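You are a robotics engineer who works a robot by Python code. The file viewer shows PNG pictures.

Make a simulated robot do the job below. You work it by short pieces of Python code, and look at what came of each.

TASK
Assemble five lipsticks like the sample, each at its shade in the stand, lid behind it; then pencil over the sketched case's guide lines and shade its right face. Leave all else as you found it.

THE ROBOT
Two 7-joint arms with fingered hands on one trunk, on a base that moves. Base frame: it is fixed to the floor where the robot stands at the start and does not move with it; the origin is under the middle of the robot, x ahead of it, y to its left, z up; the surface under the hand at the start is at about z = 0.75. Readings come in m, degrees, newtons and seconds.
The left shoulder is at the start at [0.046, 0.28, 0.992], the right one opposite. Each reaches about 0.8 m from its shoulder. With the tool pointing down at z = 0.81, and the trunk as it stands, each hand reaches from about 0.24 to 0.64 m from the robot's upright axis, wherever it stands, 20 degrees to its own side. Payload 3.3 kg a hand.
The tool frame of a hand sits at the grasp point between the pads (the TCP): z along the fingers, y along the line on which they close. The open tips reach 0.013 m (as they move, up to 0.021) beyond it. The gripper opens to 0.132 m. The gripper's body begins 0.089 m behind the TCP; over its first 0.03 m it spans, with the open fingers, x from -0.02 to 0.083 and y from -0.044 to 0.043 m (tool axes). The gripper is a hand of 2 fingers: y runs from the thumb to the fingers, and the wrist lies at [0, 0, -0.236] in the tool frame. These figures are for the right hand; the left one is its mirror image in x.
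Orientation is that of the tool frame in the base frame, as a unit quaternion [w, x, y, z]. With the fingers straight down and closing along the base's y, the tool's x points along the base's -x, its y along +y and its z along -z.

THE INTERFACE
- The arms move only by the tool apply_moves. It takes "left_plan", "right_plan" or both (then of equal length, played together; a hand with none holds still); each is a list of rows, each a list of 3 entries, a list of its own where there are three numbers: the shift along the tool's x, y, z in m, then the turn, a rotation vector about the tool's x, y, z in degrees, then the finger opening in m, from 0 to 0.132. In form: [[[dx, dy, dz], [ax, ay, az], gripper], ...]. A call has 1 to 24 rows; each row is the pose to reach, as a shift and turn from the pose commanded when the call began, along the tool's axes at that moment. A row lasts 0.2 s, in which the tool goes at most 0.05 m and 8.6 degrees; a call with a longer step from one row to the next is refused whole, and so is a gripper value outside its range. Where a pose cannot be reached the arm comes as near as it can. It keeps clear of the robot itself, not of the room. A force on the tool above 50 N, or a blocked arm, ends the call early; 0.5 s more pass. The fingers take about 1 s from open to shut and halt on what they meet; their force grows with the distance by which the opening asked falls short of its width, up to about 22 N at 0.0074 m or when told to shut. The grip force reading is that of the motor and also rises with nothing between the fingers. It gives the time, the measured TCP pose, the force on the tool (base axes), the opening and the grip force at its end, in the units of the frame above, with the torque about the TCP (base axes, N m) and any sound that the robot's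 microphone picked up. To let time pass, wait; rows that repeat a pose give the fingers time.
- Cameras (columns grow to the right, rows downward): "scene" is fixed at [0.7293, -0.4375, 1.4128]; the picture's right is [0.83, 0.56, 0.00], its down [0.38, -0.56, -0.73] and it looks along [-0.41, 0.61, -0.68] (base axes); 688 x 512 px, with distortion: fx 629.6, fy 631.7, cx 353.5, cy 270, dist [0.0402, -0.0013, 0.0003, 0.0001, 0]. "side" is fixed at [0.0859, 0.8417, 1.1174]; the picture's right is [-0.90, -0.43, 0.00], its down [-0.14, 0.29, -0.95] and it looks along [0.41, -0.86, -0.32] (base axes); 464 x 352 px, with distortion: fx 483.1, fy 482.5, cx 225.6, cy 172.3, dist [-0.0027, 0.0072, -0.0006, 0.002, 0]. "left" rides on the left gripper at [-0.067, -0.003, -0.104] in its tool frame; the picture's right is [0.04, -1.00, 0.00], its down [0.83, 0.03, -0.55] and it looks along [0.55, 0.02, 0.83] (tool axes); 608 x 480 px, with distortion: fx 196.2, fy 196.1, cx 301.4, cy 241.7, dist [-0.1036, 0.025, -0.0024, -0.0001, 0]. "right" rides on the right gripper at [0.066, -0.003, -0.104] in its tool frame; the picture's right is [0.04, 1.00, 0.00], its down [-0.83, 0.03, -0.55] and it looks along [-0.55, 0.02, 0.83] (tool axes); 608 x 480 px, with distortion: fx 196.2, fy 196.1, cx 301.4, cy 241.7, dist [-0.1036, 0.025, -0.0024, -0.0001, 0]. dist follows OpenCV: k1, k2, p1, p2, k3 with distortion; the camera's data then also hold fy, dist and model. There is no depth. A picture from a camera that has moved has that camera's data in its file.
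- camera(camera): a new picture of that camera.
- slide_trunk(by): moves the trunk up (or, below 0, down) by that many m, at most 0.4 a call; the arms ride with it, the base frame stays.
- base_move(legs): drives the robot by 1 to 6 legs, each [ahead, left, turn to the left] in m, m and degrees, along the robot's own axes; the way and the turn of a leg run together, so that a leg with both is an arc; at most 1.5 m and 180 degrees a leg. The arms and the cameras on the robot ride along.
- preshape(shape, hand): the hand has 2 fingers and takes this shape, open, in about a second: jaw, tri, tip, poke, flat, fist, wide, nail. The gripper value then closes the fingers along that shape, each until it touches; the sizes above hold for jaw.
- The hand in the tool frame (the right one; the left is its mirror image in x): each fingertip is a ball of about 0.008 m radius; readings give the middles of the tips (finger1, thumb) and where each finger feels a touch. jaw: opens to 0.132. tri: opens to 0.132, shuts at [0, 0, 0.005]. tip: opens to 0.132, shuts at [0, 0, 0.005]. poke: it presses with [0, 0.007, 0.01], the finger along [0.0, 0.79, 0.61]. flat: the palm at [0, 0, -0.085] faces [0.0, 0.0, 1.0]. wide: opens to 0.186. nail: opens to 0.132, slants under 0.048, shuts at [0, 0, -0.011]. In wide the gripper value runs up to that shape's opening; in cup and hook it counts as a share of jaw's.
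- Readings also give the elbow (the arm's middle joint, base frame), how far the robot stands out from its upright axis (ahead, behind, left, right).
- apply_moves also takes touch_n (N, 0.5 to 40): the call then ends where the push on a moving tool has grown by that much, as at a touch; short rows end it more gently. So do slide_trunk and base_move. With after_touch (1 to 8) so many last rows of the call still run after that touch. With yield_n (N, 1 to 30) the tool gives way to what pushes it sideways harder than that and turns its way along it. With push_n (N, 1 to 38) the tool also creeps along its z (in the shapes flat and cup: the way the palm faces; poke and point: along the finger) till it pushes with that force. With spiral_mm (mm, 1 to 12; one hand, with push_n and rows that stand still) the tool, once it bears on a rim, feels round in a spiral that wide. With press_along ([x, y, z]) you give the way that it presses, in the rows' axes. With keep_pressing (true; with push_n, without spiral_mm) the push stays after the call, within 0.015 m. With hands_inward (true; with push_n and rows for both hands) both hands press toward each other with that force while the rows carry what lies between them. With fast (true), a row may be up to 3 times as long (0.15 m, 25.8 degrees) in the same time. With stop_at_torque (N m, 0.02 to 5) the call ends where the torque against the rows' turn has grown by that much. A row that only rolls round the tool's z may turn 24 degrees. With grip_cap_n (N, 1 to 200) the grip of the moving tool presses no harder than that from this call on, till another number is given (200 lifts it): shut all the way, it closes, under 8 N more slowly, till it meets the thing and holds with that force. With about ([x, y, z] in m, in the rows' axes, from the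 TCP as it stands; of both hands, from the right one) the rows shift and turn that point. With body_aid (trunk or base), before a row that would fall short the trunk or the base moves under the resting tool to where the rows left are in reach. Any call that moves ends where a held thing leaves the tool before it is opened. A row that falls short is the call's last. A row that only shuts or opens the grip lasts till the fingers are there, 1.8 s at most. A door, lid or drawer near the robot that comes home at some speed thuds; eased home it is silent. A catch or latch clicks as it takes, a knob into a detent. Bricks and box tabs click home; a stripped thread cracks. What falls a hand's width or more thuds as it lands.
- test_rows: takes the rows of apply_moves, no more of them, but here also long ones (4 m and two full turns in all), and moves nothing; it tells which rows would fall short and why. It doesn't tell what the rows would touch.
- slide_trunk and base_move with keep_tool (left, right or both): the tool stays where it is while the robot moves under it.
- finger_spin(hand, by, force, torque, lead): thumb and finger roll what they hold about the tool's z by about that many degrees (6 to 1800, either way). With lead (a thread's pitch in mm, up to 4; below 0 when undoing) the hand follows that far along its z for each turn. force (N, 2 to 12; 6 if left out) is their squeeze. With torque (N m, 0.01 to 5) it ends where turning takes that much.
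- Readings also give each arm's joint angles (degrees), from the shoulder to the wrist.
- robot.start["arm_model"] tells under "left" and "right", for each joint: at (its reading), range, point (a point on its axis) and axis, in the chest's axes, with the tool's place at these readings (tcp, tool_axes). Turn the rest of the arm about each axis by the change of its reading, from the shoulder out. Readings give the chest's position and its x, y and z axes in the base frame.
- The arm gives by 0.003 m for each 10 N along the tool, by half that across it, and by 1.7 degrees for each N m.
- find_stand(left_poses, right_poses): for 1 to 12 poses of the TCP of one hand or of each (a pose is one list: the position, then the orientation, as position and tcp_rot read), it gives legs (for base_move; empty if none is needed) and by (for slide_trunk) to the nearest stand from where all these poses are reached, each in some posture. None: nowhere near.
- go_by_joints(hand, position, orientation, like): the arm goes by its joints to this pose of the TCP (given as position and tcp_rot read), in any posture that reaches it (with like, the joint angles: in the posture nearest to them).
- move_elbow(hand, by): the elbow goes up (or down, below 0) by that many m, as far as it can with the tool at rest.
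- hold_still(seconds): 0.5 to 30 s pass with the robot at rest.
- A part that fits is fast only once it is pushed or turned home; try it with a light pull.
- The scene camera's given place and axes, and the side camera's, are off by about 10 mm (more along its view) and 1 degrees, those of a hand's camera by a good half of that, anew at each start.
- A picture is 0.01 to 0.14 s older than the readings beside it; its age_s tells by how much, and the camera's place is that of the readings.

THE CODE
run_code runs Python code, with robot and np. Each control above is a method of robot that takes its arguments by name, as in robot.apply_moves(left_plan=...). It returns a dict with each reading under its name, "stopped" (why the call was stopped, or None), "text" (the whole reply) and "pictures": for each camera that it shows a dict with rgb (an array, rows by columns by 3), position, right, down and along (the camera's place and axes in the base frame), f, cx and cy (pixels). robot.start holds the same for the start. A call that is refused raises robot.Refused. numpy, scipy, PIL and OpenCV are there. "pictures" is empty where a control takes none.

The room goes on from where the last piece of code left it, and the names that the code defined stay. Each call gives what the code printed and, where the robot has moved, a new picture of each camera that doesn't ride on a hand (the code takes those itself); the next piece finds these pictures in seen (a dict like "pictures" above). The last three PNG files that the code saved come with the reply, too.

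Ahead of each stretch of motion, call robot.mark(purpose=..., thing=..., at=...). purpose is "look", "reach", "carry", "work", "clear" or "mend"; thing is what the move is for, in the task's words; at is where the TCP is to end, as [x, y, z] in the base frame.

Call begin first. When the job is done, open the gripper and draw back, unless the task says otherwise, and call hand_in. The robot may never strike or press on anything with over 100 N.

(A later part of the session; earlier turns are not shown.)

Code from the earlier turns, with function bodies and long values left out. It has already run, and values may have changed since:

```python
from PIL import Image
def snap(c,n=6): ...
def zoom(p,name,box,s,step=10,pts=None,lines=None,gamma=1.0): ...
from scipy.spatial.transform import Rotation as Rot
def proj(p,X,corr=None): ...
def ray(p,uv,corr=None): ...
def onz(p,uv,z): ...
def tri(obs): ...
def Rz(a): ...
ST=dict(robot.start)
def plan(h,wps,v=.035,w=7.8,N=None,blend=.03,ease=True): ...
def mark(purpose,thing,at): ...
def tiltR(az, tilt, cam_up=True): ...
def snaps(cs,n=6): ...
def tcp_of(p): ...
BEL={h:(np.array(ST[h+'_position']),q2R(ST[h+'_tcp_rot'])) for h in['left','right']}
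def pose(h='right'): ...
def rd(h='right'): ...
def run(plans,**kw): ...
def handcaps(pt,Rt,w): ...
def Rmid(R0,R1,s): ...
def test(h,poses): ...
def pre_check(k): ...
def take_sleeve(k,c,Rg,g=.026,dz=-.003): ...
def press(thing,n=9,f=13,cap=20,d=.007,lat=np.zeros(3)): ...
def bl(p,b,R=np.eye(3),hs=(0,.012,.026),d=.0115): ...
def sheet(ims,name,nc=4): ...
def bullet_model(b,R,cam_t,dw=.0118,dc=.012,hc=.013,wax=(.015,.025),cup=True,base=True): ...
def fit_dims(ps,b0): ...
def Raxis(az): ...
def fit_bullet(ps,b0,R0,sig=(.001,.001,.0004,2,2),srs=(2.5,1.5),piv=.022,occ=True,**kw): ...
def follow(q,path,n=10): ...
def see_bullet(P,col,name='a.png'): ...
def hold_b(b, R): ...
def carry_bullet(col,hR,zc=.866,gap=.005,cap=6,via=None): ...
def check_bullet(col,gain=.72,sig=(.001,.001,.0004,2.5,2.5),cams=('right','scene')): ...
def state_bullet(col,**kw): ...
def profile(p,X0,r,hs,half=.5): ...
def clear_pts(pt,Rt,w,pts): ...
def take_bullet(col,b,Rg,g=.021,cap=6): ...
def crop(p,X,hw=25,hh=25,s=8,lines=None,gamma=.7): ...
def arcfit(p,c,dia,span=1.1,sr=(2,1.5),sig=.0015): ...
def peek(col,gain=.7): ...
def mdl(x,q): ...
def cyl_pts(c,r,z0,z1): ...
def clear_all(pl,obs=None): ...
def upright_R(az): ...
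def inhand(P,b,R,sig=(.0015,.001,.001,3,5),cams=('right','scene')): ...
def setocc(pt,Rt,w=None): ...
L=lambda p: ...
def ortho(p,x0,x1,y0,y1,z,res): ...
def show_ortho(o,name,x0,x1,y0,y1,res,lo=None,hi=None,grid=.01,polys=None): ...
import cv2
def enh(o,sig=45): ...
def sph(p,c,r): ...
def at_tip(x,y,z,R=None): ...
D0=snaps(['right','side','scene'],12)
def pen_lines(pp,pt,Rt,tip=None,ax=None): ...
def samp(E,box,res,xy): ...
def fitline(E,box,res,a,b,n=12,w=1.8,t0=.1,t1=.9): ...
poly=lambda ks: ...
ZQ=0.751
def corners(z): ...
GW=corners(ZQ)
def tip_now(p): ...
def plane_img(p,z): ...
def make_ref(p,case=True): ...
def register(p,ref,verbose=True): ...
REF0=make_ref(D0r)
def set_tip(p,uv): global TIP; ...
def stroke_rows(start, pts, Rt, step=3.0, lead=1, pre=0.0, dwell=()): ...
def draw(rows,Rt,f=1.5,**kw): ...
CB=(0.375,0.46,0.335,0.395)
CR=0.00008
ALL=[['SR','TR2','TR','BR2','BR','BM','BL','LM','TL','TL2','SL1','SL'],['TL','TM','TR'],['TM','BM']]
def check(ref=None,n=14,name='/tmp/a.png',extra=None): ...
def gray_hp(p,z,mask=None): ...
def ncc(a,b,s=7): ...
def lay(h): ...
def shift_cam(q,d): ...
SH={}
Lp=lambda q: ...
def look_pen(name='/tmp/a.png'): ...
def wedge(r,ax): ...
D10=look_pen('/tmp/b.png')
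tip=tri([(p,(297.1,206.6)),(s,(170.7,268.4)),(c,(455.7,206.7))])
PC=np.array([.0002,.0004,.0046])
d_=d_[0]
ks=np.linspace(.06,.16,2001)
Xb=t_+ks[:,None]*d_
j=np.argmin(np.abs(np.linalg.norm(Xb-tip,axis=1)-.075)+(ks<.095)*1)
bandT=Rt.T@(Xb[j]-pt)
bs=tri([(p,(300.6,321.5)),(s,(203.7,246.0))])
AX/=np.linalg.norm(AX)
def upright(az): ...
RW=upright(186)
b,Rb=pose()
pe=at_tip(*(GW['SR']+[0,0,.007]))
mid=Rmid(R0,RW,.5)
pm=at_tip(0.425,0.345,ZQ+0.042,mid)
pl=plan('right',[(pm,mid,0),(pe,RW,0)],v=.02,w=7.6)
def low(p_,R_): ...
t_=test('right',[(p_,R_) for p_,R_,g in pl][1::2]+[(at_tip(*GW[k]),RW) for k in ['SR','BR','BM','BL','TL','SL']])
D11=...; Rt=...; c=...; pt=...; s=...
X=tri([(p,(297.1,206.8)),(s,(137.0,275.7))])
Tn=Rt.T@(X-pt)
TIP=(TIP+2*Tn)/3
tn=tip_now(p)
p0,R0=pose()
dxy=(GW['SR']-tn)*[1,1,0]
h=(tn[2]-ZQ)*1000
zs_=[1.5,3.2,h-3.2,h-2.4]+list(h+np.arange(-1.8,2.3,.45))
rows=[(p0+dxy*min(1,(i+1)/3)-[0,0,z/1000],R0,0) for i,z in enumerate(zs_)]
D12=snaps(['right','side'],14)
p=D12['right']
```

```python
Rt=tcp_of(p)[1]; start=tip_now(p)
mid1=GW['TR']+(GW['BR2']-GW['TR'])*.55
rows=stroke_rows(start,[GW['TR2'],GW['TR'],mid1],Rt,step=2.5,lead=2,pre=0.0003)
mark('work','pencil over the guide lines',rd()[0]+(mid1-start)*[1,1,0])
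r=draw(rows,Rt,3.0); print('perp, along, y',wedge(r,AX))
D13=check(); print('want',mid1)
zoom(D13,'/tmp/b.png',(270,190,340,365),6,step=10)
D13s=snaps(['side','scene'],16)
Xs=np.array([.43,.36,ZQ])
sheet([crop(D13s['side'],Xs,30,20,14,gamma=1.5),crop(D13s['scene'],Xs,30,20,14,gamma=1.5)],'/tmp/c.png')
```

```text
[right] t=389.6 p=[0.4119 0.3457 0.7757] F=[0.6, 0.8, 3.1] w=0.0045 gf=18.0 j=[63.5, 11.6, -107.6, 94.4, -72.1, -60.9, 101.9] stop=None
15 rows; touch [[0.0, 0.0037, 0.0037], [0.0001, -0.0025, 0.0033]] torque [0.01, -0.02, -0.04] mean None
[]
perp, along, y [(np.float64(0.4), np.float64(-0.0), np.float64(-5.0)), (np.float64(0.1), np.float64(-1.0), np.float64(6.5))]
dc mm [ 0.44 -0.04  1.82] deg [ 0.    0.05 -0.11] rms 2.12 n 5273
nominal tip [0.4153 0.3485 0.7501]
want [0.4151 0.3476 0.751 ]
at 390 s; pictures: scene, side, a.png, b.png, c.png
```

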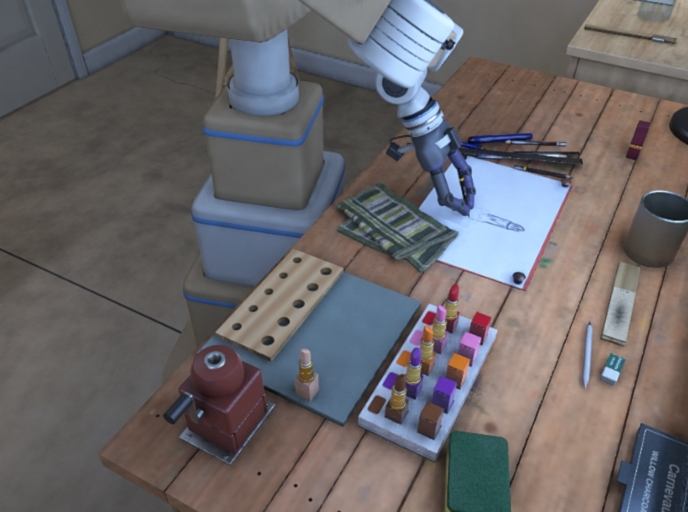

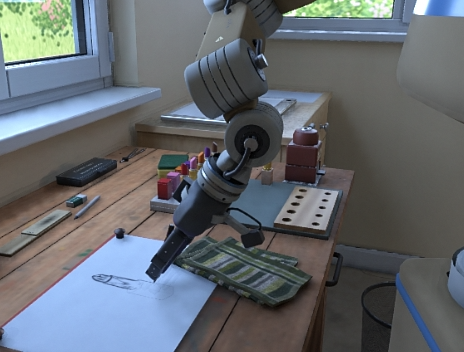

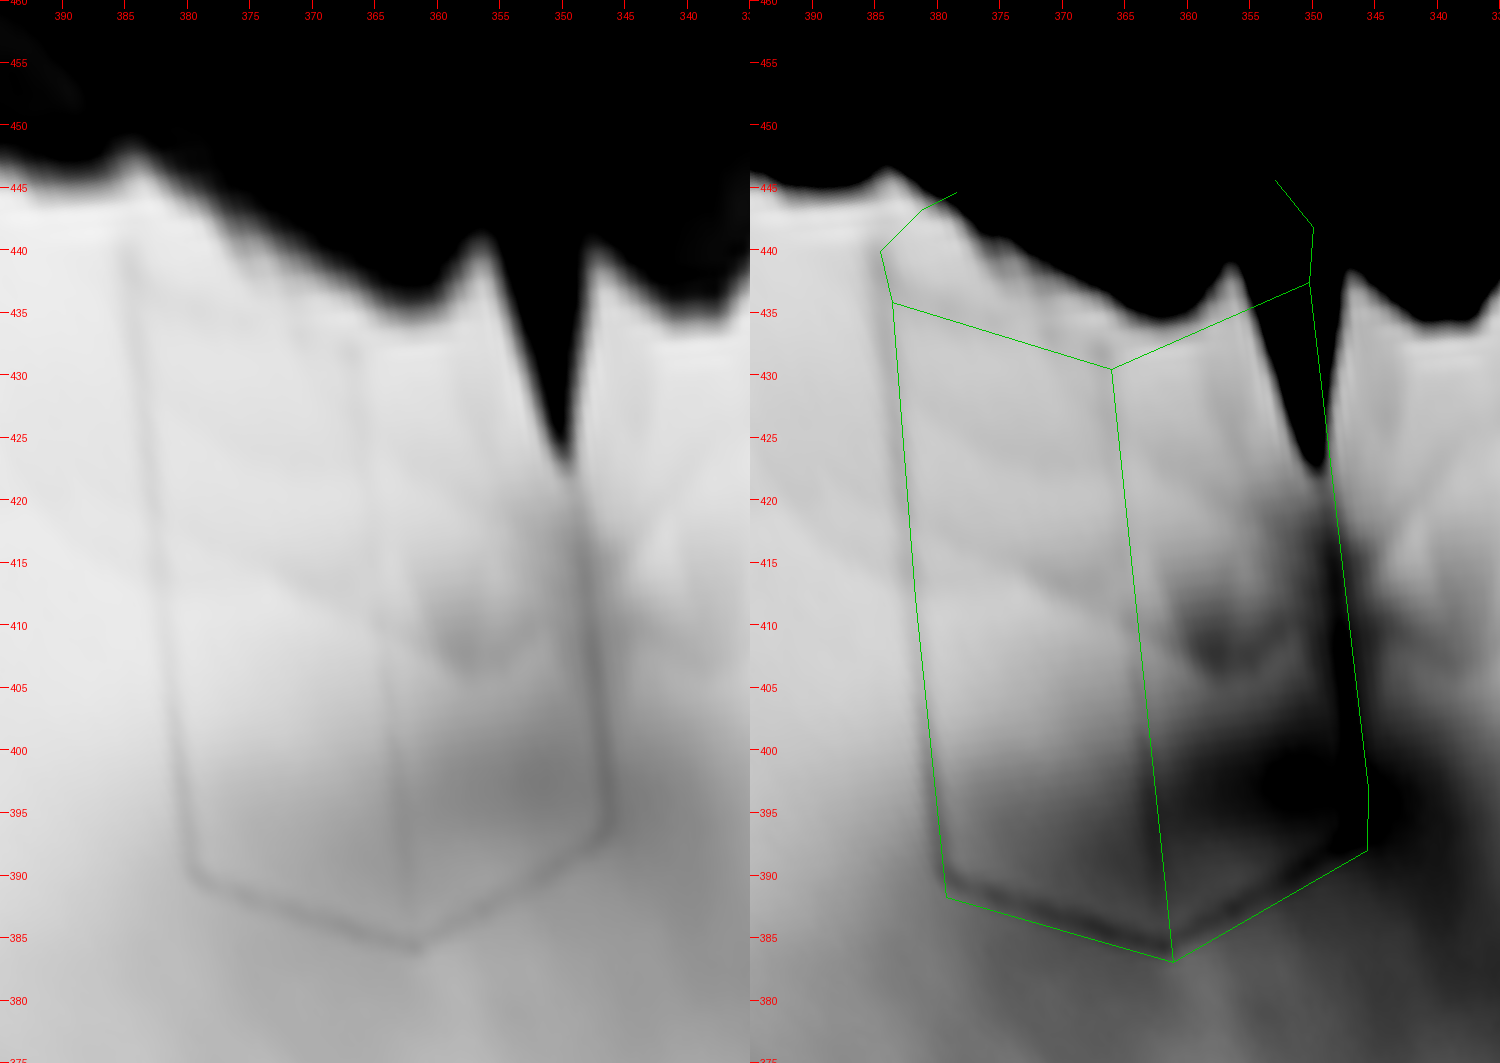

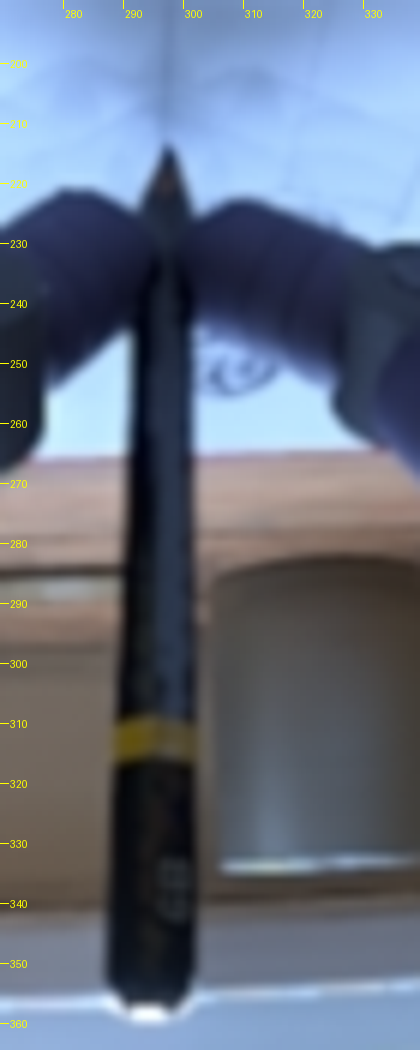

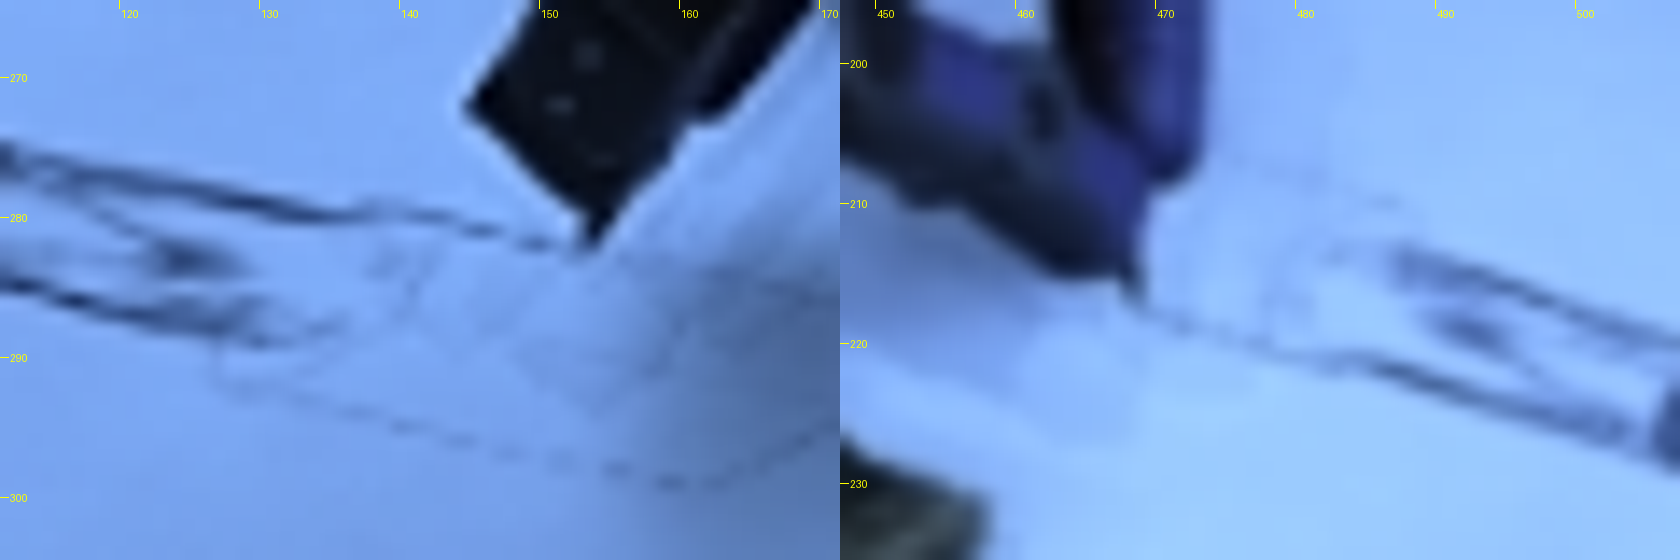

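```python
def sheet_shift(s_new,s_old=None):
    s_old=D0['side'] if s_old is None else s_old
    a=s_old['f32'][270:292,88:128].mean(-1).astype(np.float32); b=s_new['f32'][270:292,88:128].mean(-1).astype(np.float32)
    a=cv2.resize(a,None,fx=10,fy=10,interpolation=cv2.INTER_CUBIC); b=cv2.resize(b,None,fx=10,fy=10,interpolation=cv2.INTER_CUBIC)
    m=cv2.matchTemplate(b,a[25:-25,25:-25],cv2.TM_CCOEFF_NORMED); i,j=np.unravel_index(m.argmax(),m.shape); return (j-25)/10,(i-25)/10,round(float(m.max()),2)
print('sheet shift px',sheet_shift(D13s['side']))
HM=np.ones((480,608),np.uint8)
cv2.fillPoly(HM,[np.array([(293,203),(301,203),(305,214),(320,215),(362,226),(426,260),(440,480),(145,480),(152,256),(224,226),(275,214),(289,214)])],0)
register(D13,REF0); pt,Rt=tcp_of(D13); print(tip_now(D13))
s=shift_cam(D13s['side'],SH['side']); c=shift_cam(D13s['scene'],SH['scene'])
tipP=onz(D13,(297.6,213.3),ZQ); print('tip on paper',tipP,Rt.T@(tipP-pt)*1000,np.linalg.norm(Rt.T@(tipP-pt)-PC))
mid_=tipP+[0,0,.045]
Lq=lambda q:[proj(q,np.array([tipP,tipP+(pt+Rt@PC-tipP)/np.linalg.norm(pt+Rt@PC-tipP)*.095]))]
sheet([crop(s,mid_,30,50,10,lines=Lq(s)),crop(c,mid_,30,50,10,lines=Lq(c))],'/tmp/a.png')
o=ortho(D13,*CB,ZQ,CR).mean(-1); show_ortho(o/cv2.GaussianBlur(o,(0,0),25),'/tmp/b.png',*CB,CR,.9,1.05,grid=.005,polys=[[GW[k] for k in ks] for ks in ALL])
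```

```text
sheet shift px (np.float64(0.1), np.float64(0.0), 0.99)
dc mm [-0.09 -0.08  1.89] deg [-0.    0.15 -0.1 ] rms 2.23 n 4802
[0.4154 0.3482 0.75  ]
tip on paper [0.4223 0.3495 0.751 ] [ 5.8716 -0.6633 26.1837] 0.022341728087046906
at 390 s; pictures: a.png, b.png
```

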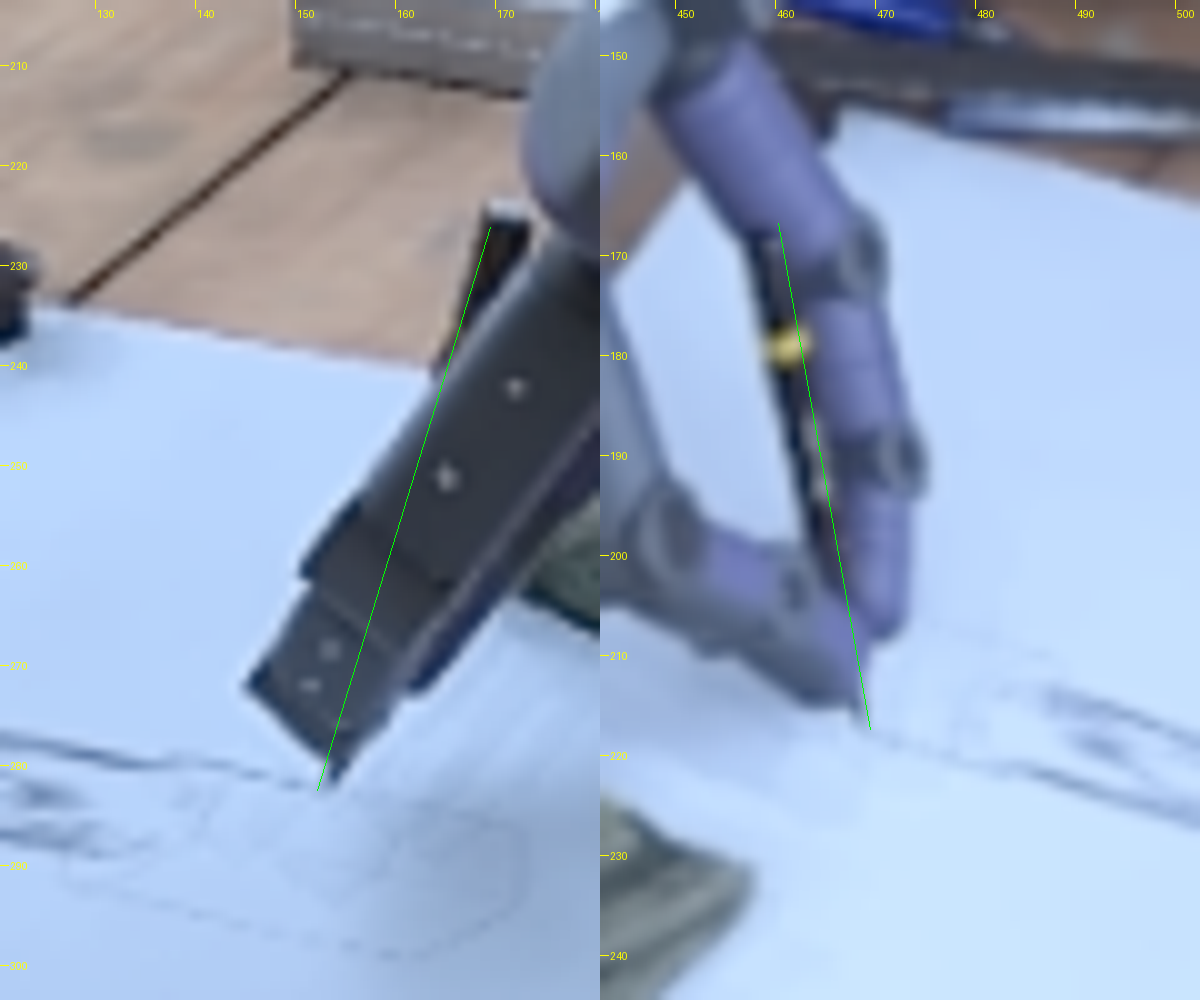

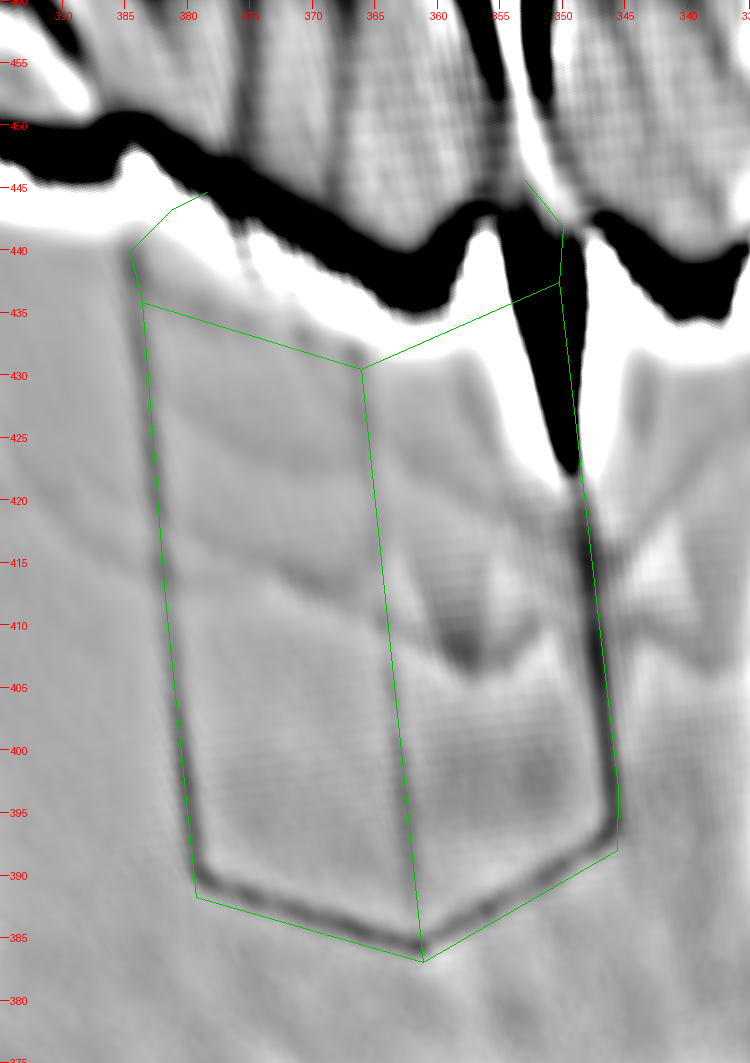

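```python
def local(p,segs=None,verbose=True):
    bx=(0.372,0.455,0.335,0.395); rs=0.0001
    o=np.log(ortho(p,*bx,ZQ,rs).mean(-1).clip(5)); q=dict(p); q['f32']=np.repeat(HM[...,None].astype(np.float32),3,2); m=(ortho(q,*bx,ZQ,rs)[...,0]>.98).astype(np.uint8)
    m=cv2.erode(m,np.ones((71,71)))
    hp=cv2.GaussianBlur(o,(0,0),4)-cv2.GaussianBlur(o,(0,0),16)
    segs=segs or [('BR2','TR'),('BR','BM'),('BM','BL'),('BL','LM'),('LM','TL'),('TL','TM'),('TM','TR'),('TM','BM')]
    X=np.concatenate([np.linspace(GW[a][:2],GW[b][:2],int(np.linalg.norm(GW[a]-GW[b])*2000)) for a,b in segs])
    X=X[samp(m.astype(float),bx,rs,X)>.5]
    g=np.arange(-25,26)*1e-4; S=np.array([[samp(hp,bx,rs,X+[dx,dy]).mean() for dy in g] for dx in g]); i,j=np.unravel_index(S.argmin(),S.shape)
    d=np.array([g[i],g[j],0]); p['dc']=p['dc']-np.r_[p['_R'].T@d,0,0,0]
    if verbose: print('local offset',d[:2]*1000,'n',len(X),'score',round(S.min(),4))
    return d
local(D13); pt,Rt=tcp_of(D13)
tipP=onz(D13,(297.6,213.3),ZQ); TIP=Rt.T@(tipP-pt); AX=(TIP-PC)/np.linalg.norm(TIP-PC); print(tipP,TIP*1000,AX,Rt@AX)
# refine the axis with band pixel
def axis_from(p,tip_uv,band_uv,L=0.0224):
    # tip on its ray at L from the pinch centre is ill-posed; use tip (given in TIP) and the band's ray at 76.5 mm
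    pt,Rt=tcp_of(p); t_,d_=ray(p,band_uv); d_=d_[0]; tip=pt+Rt@TIP
    ks=np.linspace(.06,.16,2001); Xb=t_+ks[:,None]*d_; pin=pt+Rt@PC
    u=(tip-Xb)/np.linalg.norm(tip-Xb,axis=1)[:,None]; off=np.linalg.norm(np.cross(pin-tip,u),axis=1); j=off.argmin(); return Rt.T@u[j],np.linalg.norm(tip-Xb[j]),off[j]
print(axis_from(D13,None,(295.2,313.2)))
eW=tri([(D13,(294.5,358.5)),(s,(171.2,224.5))]); print('via end',Rt.T@(tipP-eW)/np.linalg.norm(tipP-eW),np.linalg.norm(tipP-eW))
```

```text
local offset [1.3 0.3] n 226 score -0.0181
[0.421  0.3492 0.751 ] [ 5.8716 -0.6633 26.1837] [ 0.2539 -0.0476  0.9661] [ 0.3002  0.0412 -0.953 ]
(array([ 0.2548, -0.0037,  0.967 ]), np.float64(0.07566896860421064), np.float64(0.0009815608902724294))
via end [ 0.2651 -0.006   0.9642] 0.0957492598417326
at 390 s; pictures: none, as the robot has not moved
```

```python
AX=np.array([.26,-.005,.966]); AX/=np.linalg.norm(AX)
def leanR(Rt,phi,az_top):
    d=np.array([-np.sin(np.radians(phi))*np.cos(np.radians(az_top)),-np.sin(np.radians(phi))*np.sin(np.radians(az_top)),-np.cos(np.radians(phi))])
    a=Rt@AX; v=np.cross(a,d); n=np.linalg.norm(v)
    return Rt if n<1e-6 else Rot.from_rotvec(v/n*np.arcsin(n)).as_matrix()@Rt
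def on_line(a,b,x):
    t=(x-GW[a][0])/(GW[b][0]-GW[a][0]); return GW[a]+(GW[b]-GW[a])*t
def hop(p,target,Rn,h=2.5,lift=4.0,w=5.0,v=.015,**kw):
    # from the pose of picture p: lift the point, travel and turn about it, end h mm over target
    pt,Rt=tcp_of(p); BEL['right']=(pt.copy(),Rt.copy()); t0=pt+Rt@TIP
    t1=np.r_[target[:2],ZQ+h/1000]; ang=np.degrees(Rot.from_matrix(Rt.T@Rn).magnitude())
    n=max(2,int(np.ceil(max(ang/w,np.linalg.norm(t1[:2]-t0[:2])/v)))+1)
    rows=[]
    if t0[2]<ZQ+.002: rows.append((np.r_[t0[:2],ZQ+lift/1000]-Rt@TIP,Rt,0))
    ss=np.linspace(0,1,n+1)[1:]; ss=(ss+ (1-np.cos(np.pi*ss))/2)/2
    for s_ in ss:
        R_=Rmid(Rt,Rn,s_); q=t0+(t1-t0)*s_; q[2]=ZQ+(lift+(h-lift)*max(0,(s_-.6)/.4))/1000; rows.append((q-R_@TIP,R_,0))
    return run({'right':rows},**kw)
Rn=leanR(Rt,4,6.5); tg=on_line('TR','BR2',.4225)
mark('work','pencil over the guide lines',tg-Rn@TIP)
r=hop(D13,tg,Rn,h=3,lift=4.5,grip_cap_n=200); print('perp, along, y',wedge(r,AX))
def view(n=14,segs=None,ref=None):
    p=snap('right',n); p['st']=dict(ST); register(p,REF0 if ref is None else ref,False); local(p,segs); print('tip',np.round(tip_now(p)*1000,1)); return p
D14=view(); print(tg)
zoom(D13,'/tmp/a1.bmp',(270,190,330,365),6,step=10,gamma=.7); zoom(D14,'/tmp/a2.bmp',(270,190,330,365),6,step=10,gamma=.7)
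sheet([Image.open('/tmp/a1.bmp'),Image.open('/tmp/a2.bmp')],'/tmp/a.png')
```

```text
[right] t=391.4 p=[0.4236 0.3473 0.78  ] err=[ 0.4 -1.8 -0.8] er=[ 0.1  0.5 -0.1] F=[-0.3, -0.7, 0.1] w=0.0044 gf=22.3 j=[69, 14, -98, 82, -71, -30, 83] stop=None
perp, along, y [(np.float64(0.4), np.float64(-1.2), np.float64(-3.9)), (np.float64(-0.9), np.float64(0.3), np.float64(5.9))]
local offset [-0.2 -0.1] n 232 score -0.0227
tip [422.3 349.  753.4]
[0.4225 0.3485 0.751 ]
at 391 s; pictures: scene, side, a.png
```

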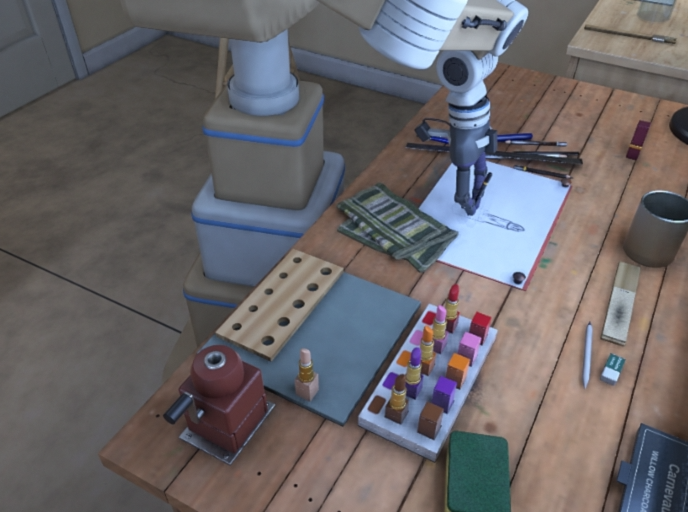

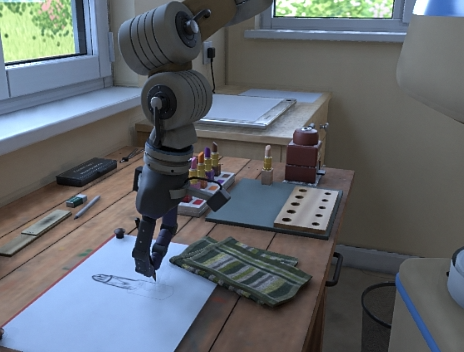

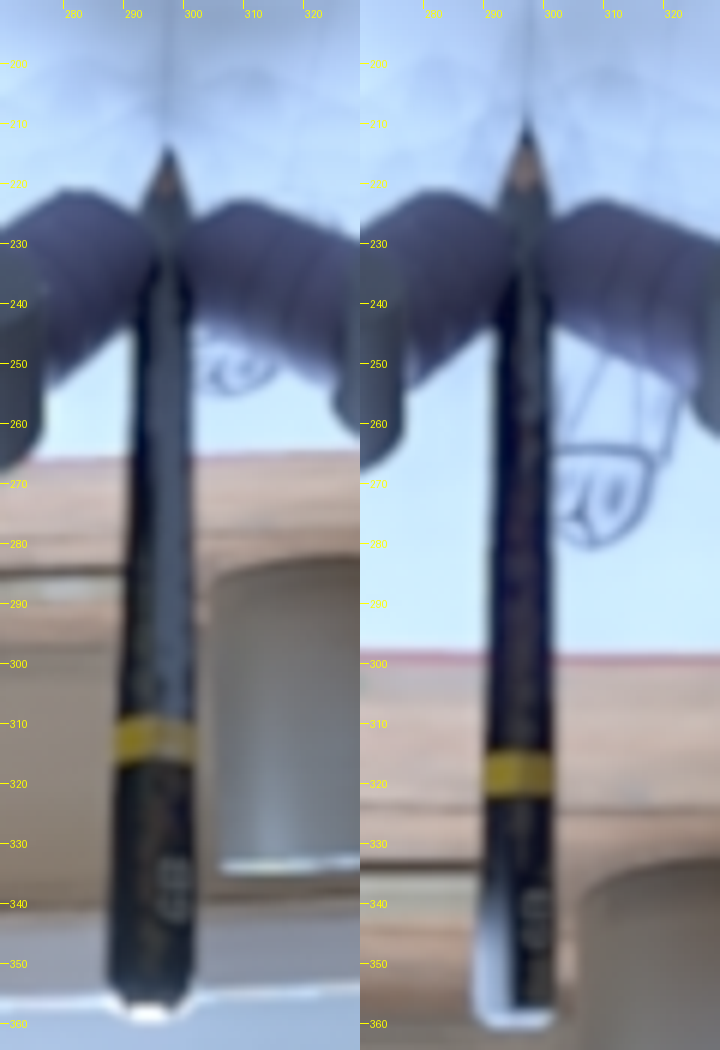

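```python
D14s=snaps(['side','scene'],14); s=shift_cam(D14s['side'],SH['side']); c=shift_cam(D14s['scene'],SH['scene']); p=D14; pt,Rt=tcp_of(p)
mid_=tip_now(p)+[0.005,0,.045]
sheet([crop(s,mid_,30,50,11),crop(c,mid_,30,50,11)],'/tmp/a.png')
zoom(p,'/tmp/b.png',(282,198,312,228),25,step=2,gamma=1.3)
o=ortho(p,*CB,ZQ,CR).mean(-1); show_ortho(o/np.percentile(o,80),'/tmp/c.png',*CB,CR,.5,1.1,grid=.005)
```

```text
at 391 s; pictures: a.png, b.png, c.png
```

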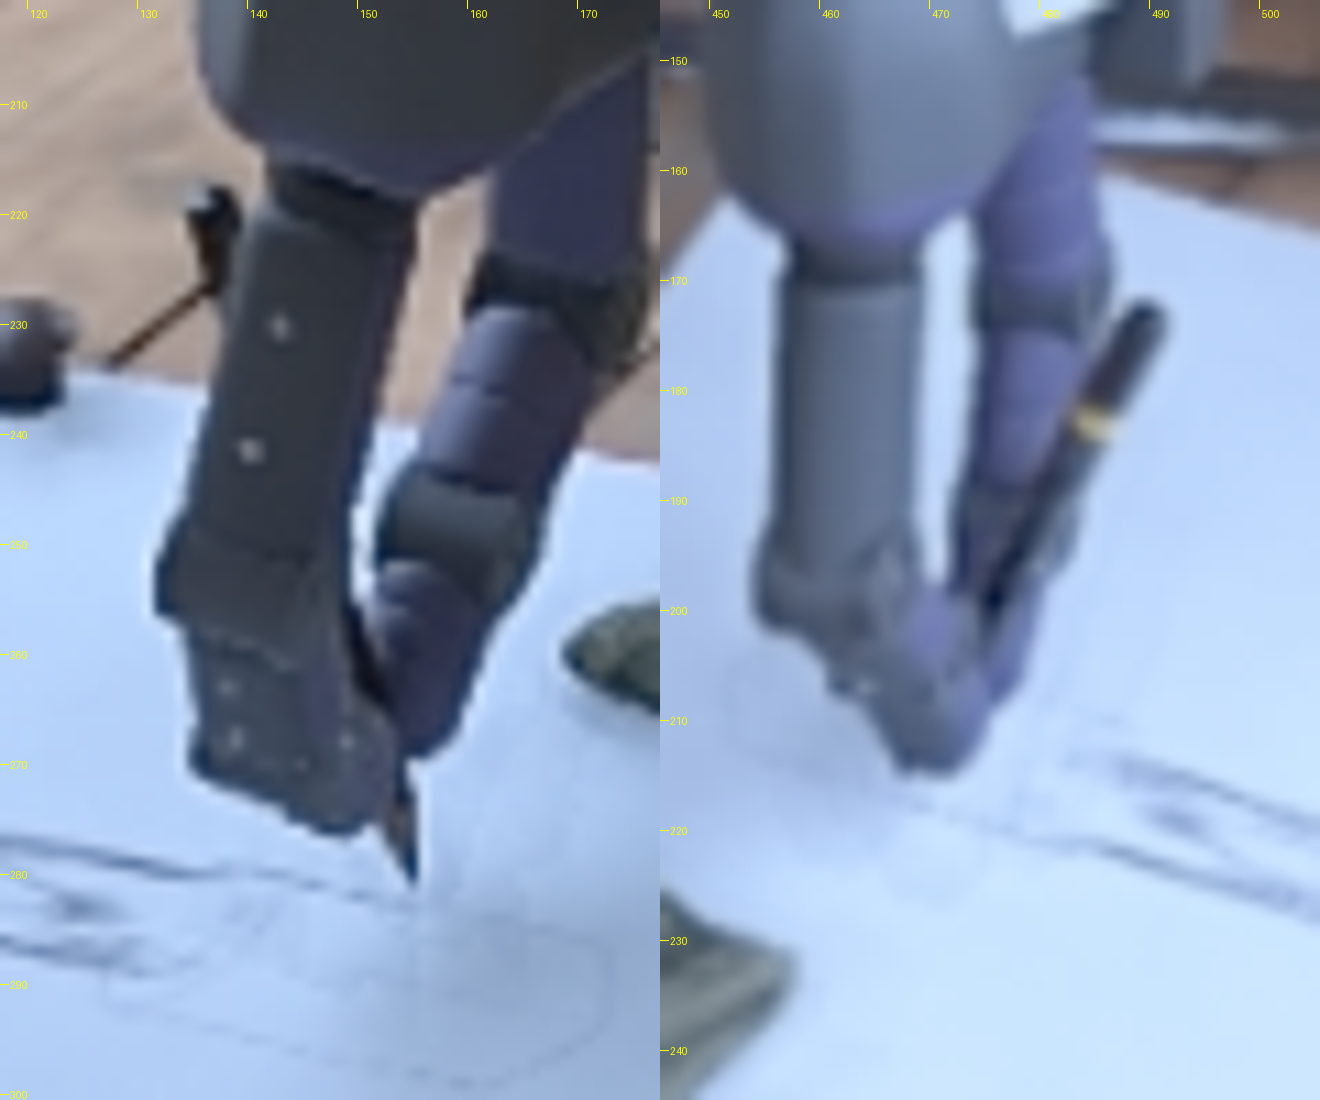

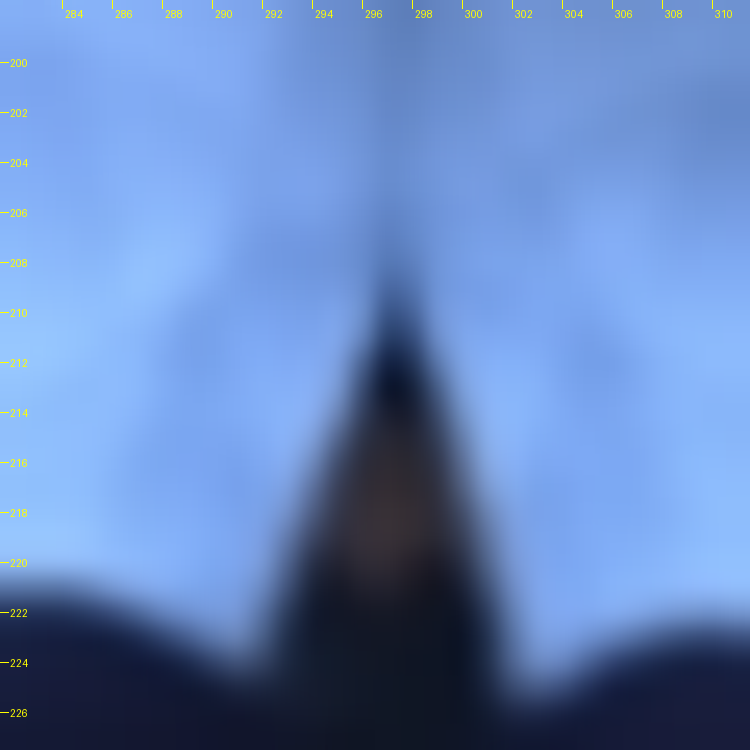

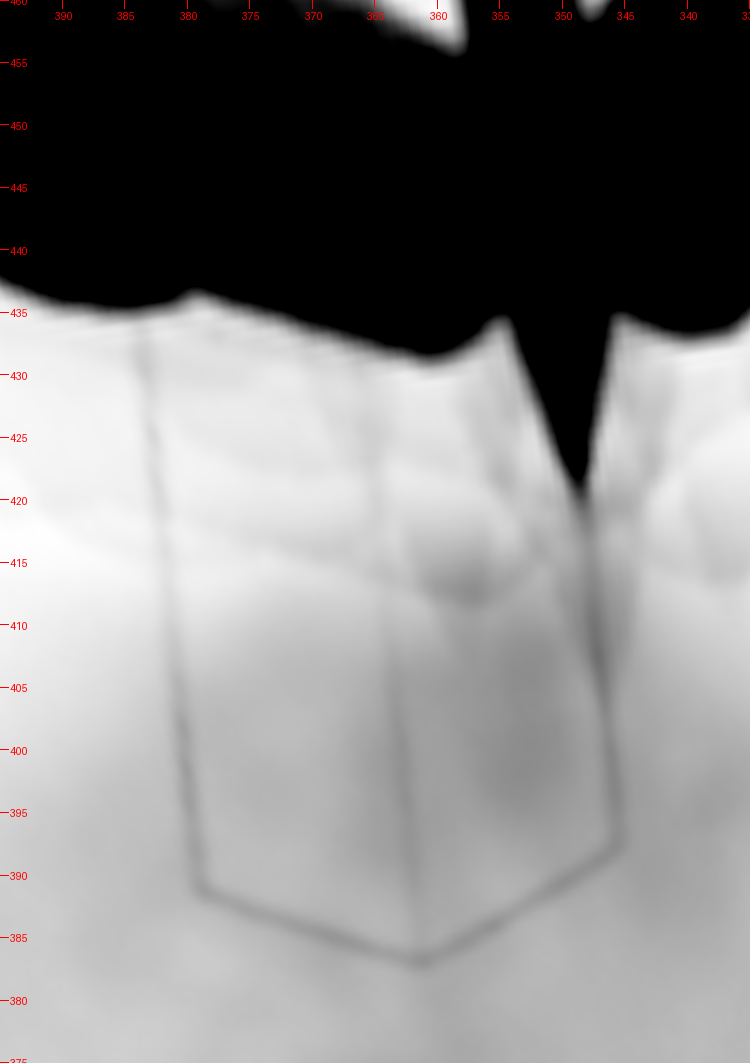

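```python
tipW=tri([(p,(297.2,209.3)),(s,(155.3,281.2))]); bandW=tri([(p,(296.1,318.6)),(c,(485.0,183.0))]); endW=tri([(s,(136.7,218.3)),(c,(489.5,173.0))])
for X in (tipW,bandW,endW): print(np.round(X*1000,1),np.round(Rt.T@(X-pt)*1000,1),round(np.linalg.norm(X-tipW)*1000,1),np.round(Rt.T@(tipW-X)/(np.linalg.norm(X-tipW)+1e-9),3))
def band_px(p):
    f=p['f32'][300:335,280:315]; y=np.clip((f[...,0]+f[...,1])/2-f[...,2]-8,0,None)*(f[...,0]<150)*(f[...,1]>f[...,0]*.78)
    y=y*(y>y.max()*.3); yy,xx=np.mgrid[300:335,280:315]; return np.array([(y*xx).sum(),(y*yy).sum()])/y.sum()
for q in (D11['right'],D12['right'],D13,D14): print(band_px(q))
def tip_px(p):
    # extrapolate the two flanks of the cone
    g=p['f32'][...,2]; Ls=[];Rs=[]
    for v in range(205,224):
        row_=g[v,286:309]; lo=row_.min(); hi=min(row_[:4].mean(),row_[-4:].mean()); 
        if hi-lo<.45*hi: continue
        d=np.clip((hi-row_)/hi,0,None); d=np.where(d>.12,d,0); xs=np.arange(286,309); Ls.append((v,(d*xs).sum()/d.sum(),d.sum(),d.max()))
    return np.array(Ls)
for q in (D10['right'],D13,D14): print(np.round(tip_px(q)[:8],2).tolist())
```

```text
[418.2 348.2 753.8] [ 9.9 -1.1 25. ] 0.0 [0. 0. 0.]
[437.3 350.8 826.5] [-22.5  -0.2 -42.9] 75.2 [ 0.43  -0.012  0.903]
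[441.  351.5 845.6] [-29.7   0.2 -61. ] 94.6 [ 0.418 -0.013  0.908]
[297.3716 320.3249]
[297.4323 320.6923]
[292.5892 312.7753]
[294.902  318.4947]
[[209.0, 296.99, 1.04, 0.47], [210.0, 297.21, 1.55, 0.6], [211.0, 297.11, 1.96, 0.59], [212.0, 296.89, 1.82, 0.46], [215.0, 296.08, 1.8, 0.45], [216.0, 295.86, 2.14, 0.49], [217.0, 295.78, 2.29, 0.51], [218.0, 295.99, 2.65, 0.52]]
[[215.0, 297.58, 1.36, 0.49], [216.0, 297.59, 1.89, 0.65], [217.0, 297.61, 2.58, 0.71], [218.0, 297.52, 3.09, 0.73], [219.0, 297.34, 3.67, 0.75], [220.0, 297.38, 4.34, 0.75], [221.0, 297.33, 4.69, 0.75], [222.0, 296.72, 4.77, 0.72]]
[[211.0, 297.42, 1.18, 0.46], [212.0, 297.4, 1.67, 0.6], [213.0, 297.43, 2.13, 0.71], [214.0, 297.43, 2.71, 0.7], [215.0, 297.4, 3.07, 0.69], [216.0, 297.2, 3.57, 0.7], [217.0, 297.26, 4.03, 0.7], [218.0, 297.16, 4.51, 0.69]]
at 391 s; pictures: none, as the robot has not moved
```

```python
TIP=np.array([.0097,-.0011,.0250]); AX=np.array([.425,-.012,.905]); AX/=np.linalg.norm(AX); print(set_tip(p,(297.35,209.3)))
def tip_uv(p):
    T=tip_px(p); T=T[:5]; a,b=np.polyfit(T[:,0],T[:,2],1); return np.array([T[:4,1].mean(),-b/a+.6])
print(tip_uv(D13),tip_uv(D14))
def land(p,target,n=1.3):
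    pt,Rt=tcp_of(p); BEL['right']=(pt.copy(),Rt.copy()); tn=pt+Rt@TIP; dxy=(target-tn)*[1,1,0]; h=(tn[2]-ZQ)*1000; print('land: dxy',np.round(dxy[:2]*1000,1),'h',round(h,1))
    zs_=[z for z in np.arange(h-2.6,0,-1.3)[::-1]]+[z for z in h+np.arange(-1.6,3.2,.5) if z>0]
    k=max(1,min(3,sum(z<h-.5 for z in zs_)))
    return run({'right':[(pt+dxy*min(1,(i+1)/k)-[0,0,z/1000],Rt,0) for i,z in enumerate(zs_)]},touch_n=n)
Rn=leanR(Rt,0,0)
r=hop(D14,tg,Rn,h=2.5,lift=3.5)
D15=view(); print(tip_uv(D15))
r=land(D15,tg)
D16=view(); print(tip_uv(D16),np.round(onz(D16,tip_uv(D16),ZQ)*1000,1),tg)
```

```text
[ 9.6067 -0.9626 24.9587]
[297.5747 213.2773] [297.4211 209.1185]
[right] t=392.6 p=[0.4192 0.3468 0.7799] err=[-1.3 -2.1 -0.3] er=[-0.  -0.1 -0.1] F=[0.7, 0.3, 0.5] w=0.0039 gf=21.8 j=[66, 12, -103, 91, -73, -50, 96] stop=None
local offset [0.5 0.2] n 264 score -0.0213
tip [421.8 348.  753.3]
[297.5259 208.9686]
land: dxy [0.7 0.5] h 2.3
[right] t=394.6 p=[0.4207 0.3469 0.7779] err=[ 0.2 -2.   3.1] er=[-0.1  0.1 -0.1] F=[-0.3, -0.6, 0.5] w=0.0039 gf=22.1 j=[66, 12, -105, 90, -72, -49, 95] stop=stopped in row 8 (right hand): the force on the tool changed by as much as was asked; the commanded pose now lies on the row's line, as far along as the tool got
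local offset [ 0.7 -0.1] n 259 score -0.0212
tip [423.5 348.4 751. ]
[297.5934 209.4168] [423.6 348.6 751. ] [0.4225 0.3485 0.751 ]
at 395 s; pictures: scene, side
```

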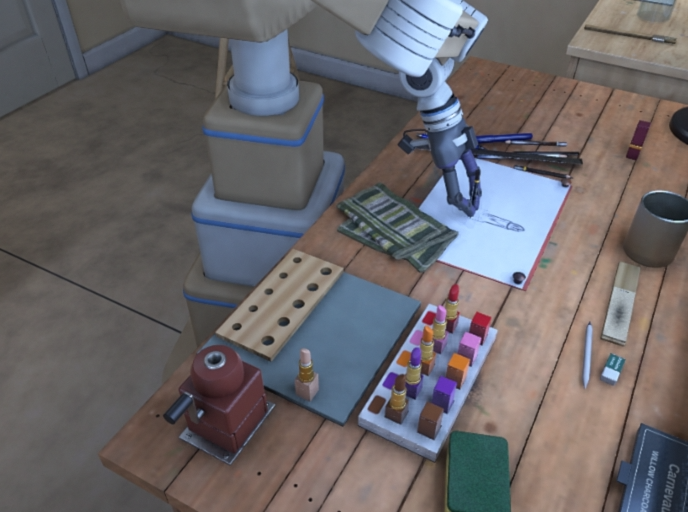

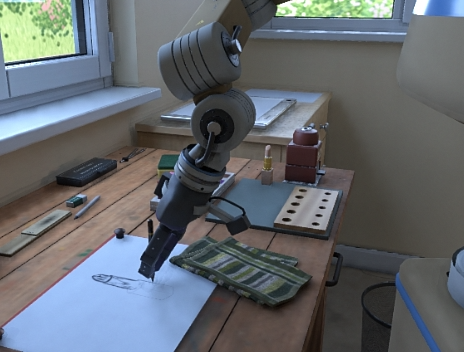

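```python
EL=[.0024,.0016]
def lagv(u):
    A=Rz(6.5)[:2,:2]; return A@np.diag(EL)@A.T@u
def hand_path(t0,pts):
    T=[np.array(t0[:2])]+[np.array(q[:2]) for q in pts]; Hh=[]
    for a,b in zip(T[:-1],T[1:]):
        u=(b-a)/np.linalg.norm(b-a); e=lagv(u)
        if not Hh or np.linalg.norm(Hh[-1]-(a+e))>.0008: Hh.append(a+e)
        Hh.append(b+e)
    return Hh
def stroke(p,pts,f=2.5,step=3.5,lead=1,pre=.0003,t0=None,thing='pencil over the guide lines'):
    pt,Rt=tcp_of(p); h0=tip_now(p); t0=onz(p,tip_uv(p),ZQ) if t0 is None else t0
    Hh=hand_path(t0,pts)
    if np.linalg.norm(Hh[0]-h0[:2])<.0008: Hh=Hh[1:]
    rows=stroke_rows(h0,Hh,Rt,step=step,lead=lead,pre=pre)
    mark('work',thing,rd()[0]+np.r_[Hh[-1]-h0[:2],0]); return draw(rows,Rt,f)
def status(p,want=None):
    t=onz(p,tip_uv(p),ZQ); e=(tip_now(p)-t)*1000; print('tip px',np.round(tip_uv(p),1),'band',np.round(band_px(p),1),'on paper',np.round(t[:2]*1000,1),'lag',np.round(e,1),'' if want is None else f'err {np.round((t-want)[:2]*1000,1)}')
def pic(p,name='/tmp/a.png'):
    o=ortho(p,*CB,ZQ,CR).mean(-1); bg=cv2.GaussianBlur(cv2.morphologyEx(o,cv2.MORPH_CLOSE,cv2.getStructuringElement(cv2.MORPH_ELLIPSE,(61,61))),(0,0),12)
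    sheet([show_ortho(o/bg,None,*CB,CR,.6,1.03,grid=.005),show_ortho(o/bg,None,*CB,CR,.6,1.03,grid=.005,polys=[[GW[k] for k in ks] for ks in ALL])],name)
r=stroke(D16,[GW['BR2'],GW['BR']],lead=2)
D17=view(); status(D17,GW['BR']); pic(D17)
s=snap('side',14); c=snap('scene',14); Xs=np.array([.415,.36,ZQ]); print(sheet_shift(s))
sheet([crop(s,Xs,32,20,14,gamma=1.5),crop(c,Xs,32,20,14,gamma=1.5)],'/tmp/b.png')
```

```text
[right] t=397.6 p=[0.3865 0.3446 0.7754] F=[1.3, -0.1, 2.3] w=0.0039 gf=21.8 j=[63.9, 9.5, -104.4, 94.2, -79.5, -52.8, 105.5] stop=None
13 rows; touch [[-0.0003, 0.004, 0.0033], [0.0002, -0.0026, 0.0041]] torque [-0.01, -0.09, 0.0] mean None
[]
local offset [0.7 0.5] n 67 score -0.0179
tip [389.6 345.9 750.1]
tip px [297.  214.8] band [295.6 310.3] on paper [394.7 346.3] lag [-5.1 -0.5 -0.9] err [2.7 0.7]
(np.float64(0.1), np.float64(0.0), 0.99)
at 398 s; pictures: scene, side, a.png, b.png
```

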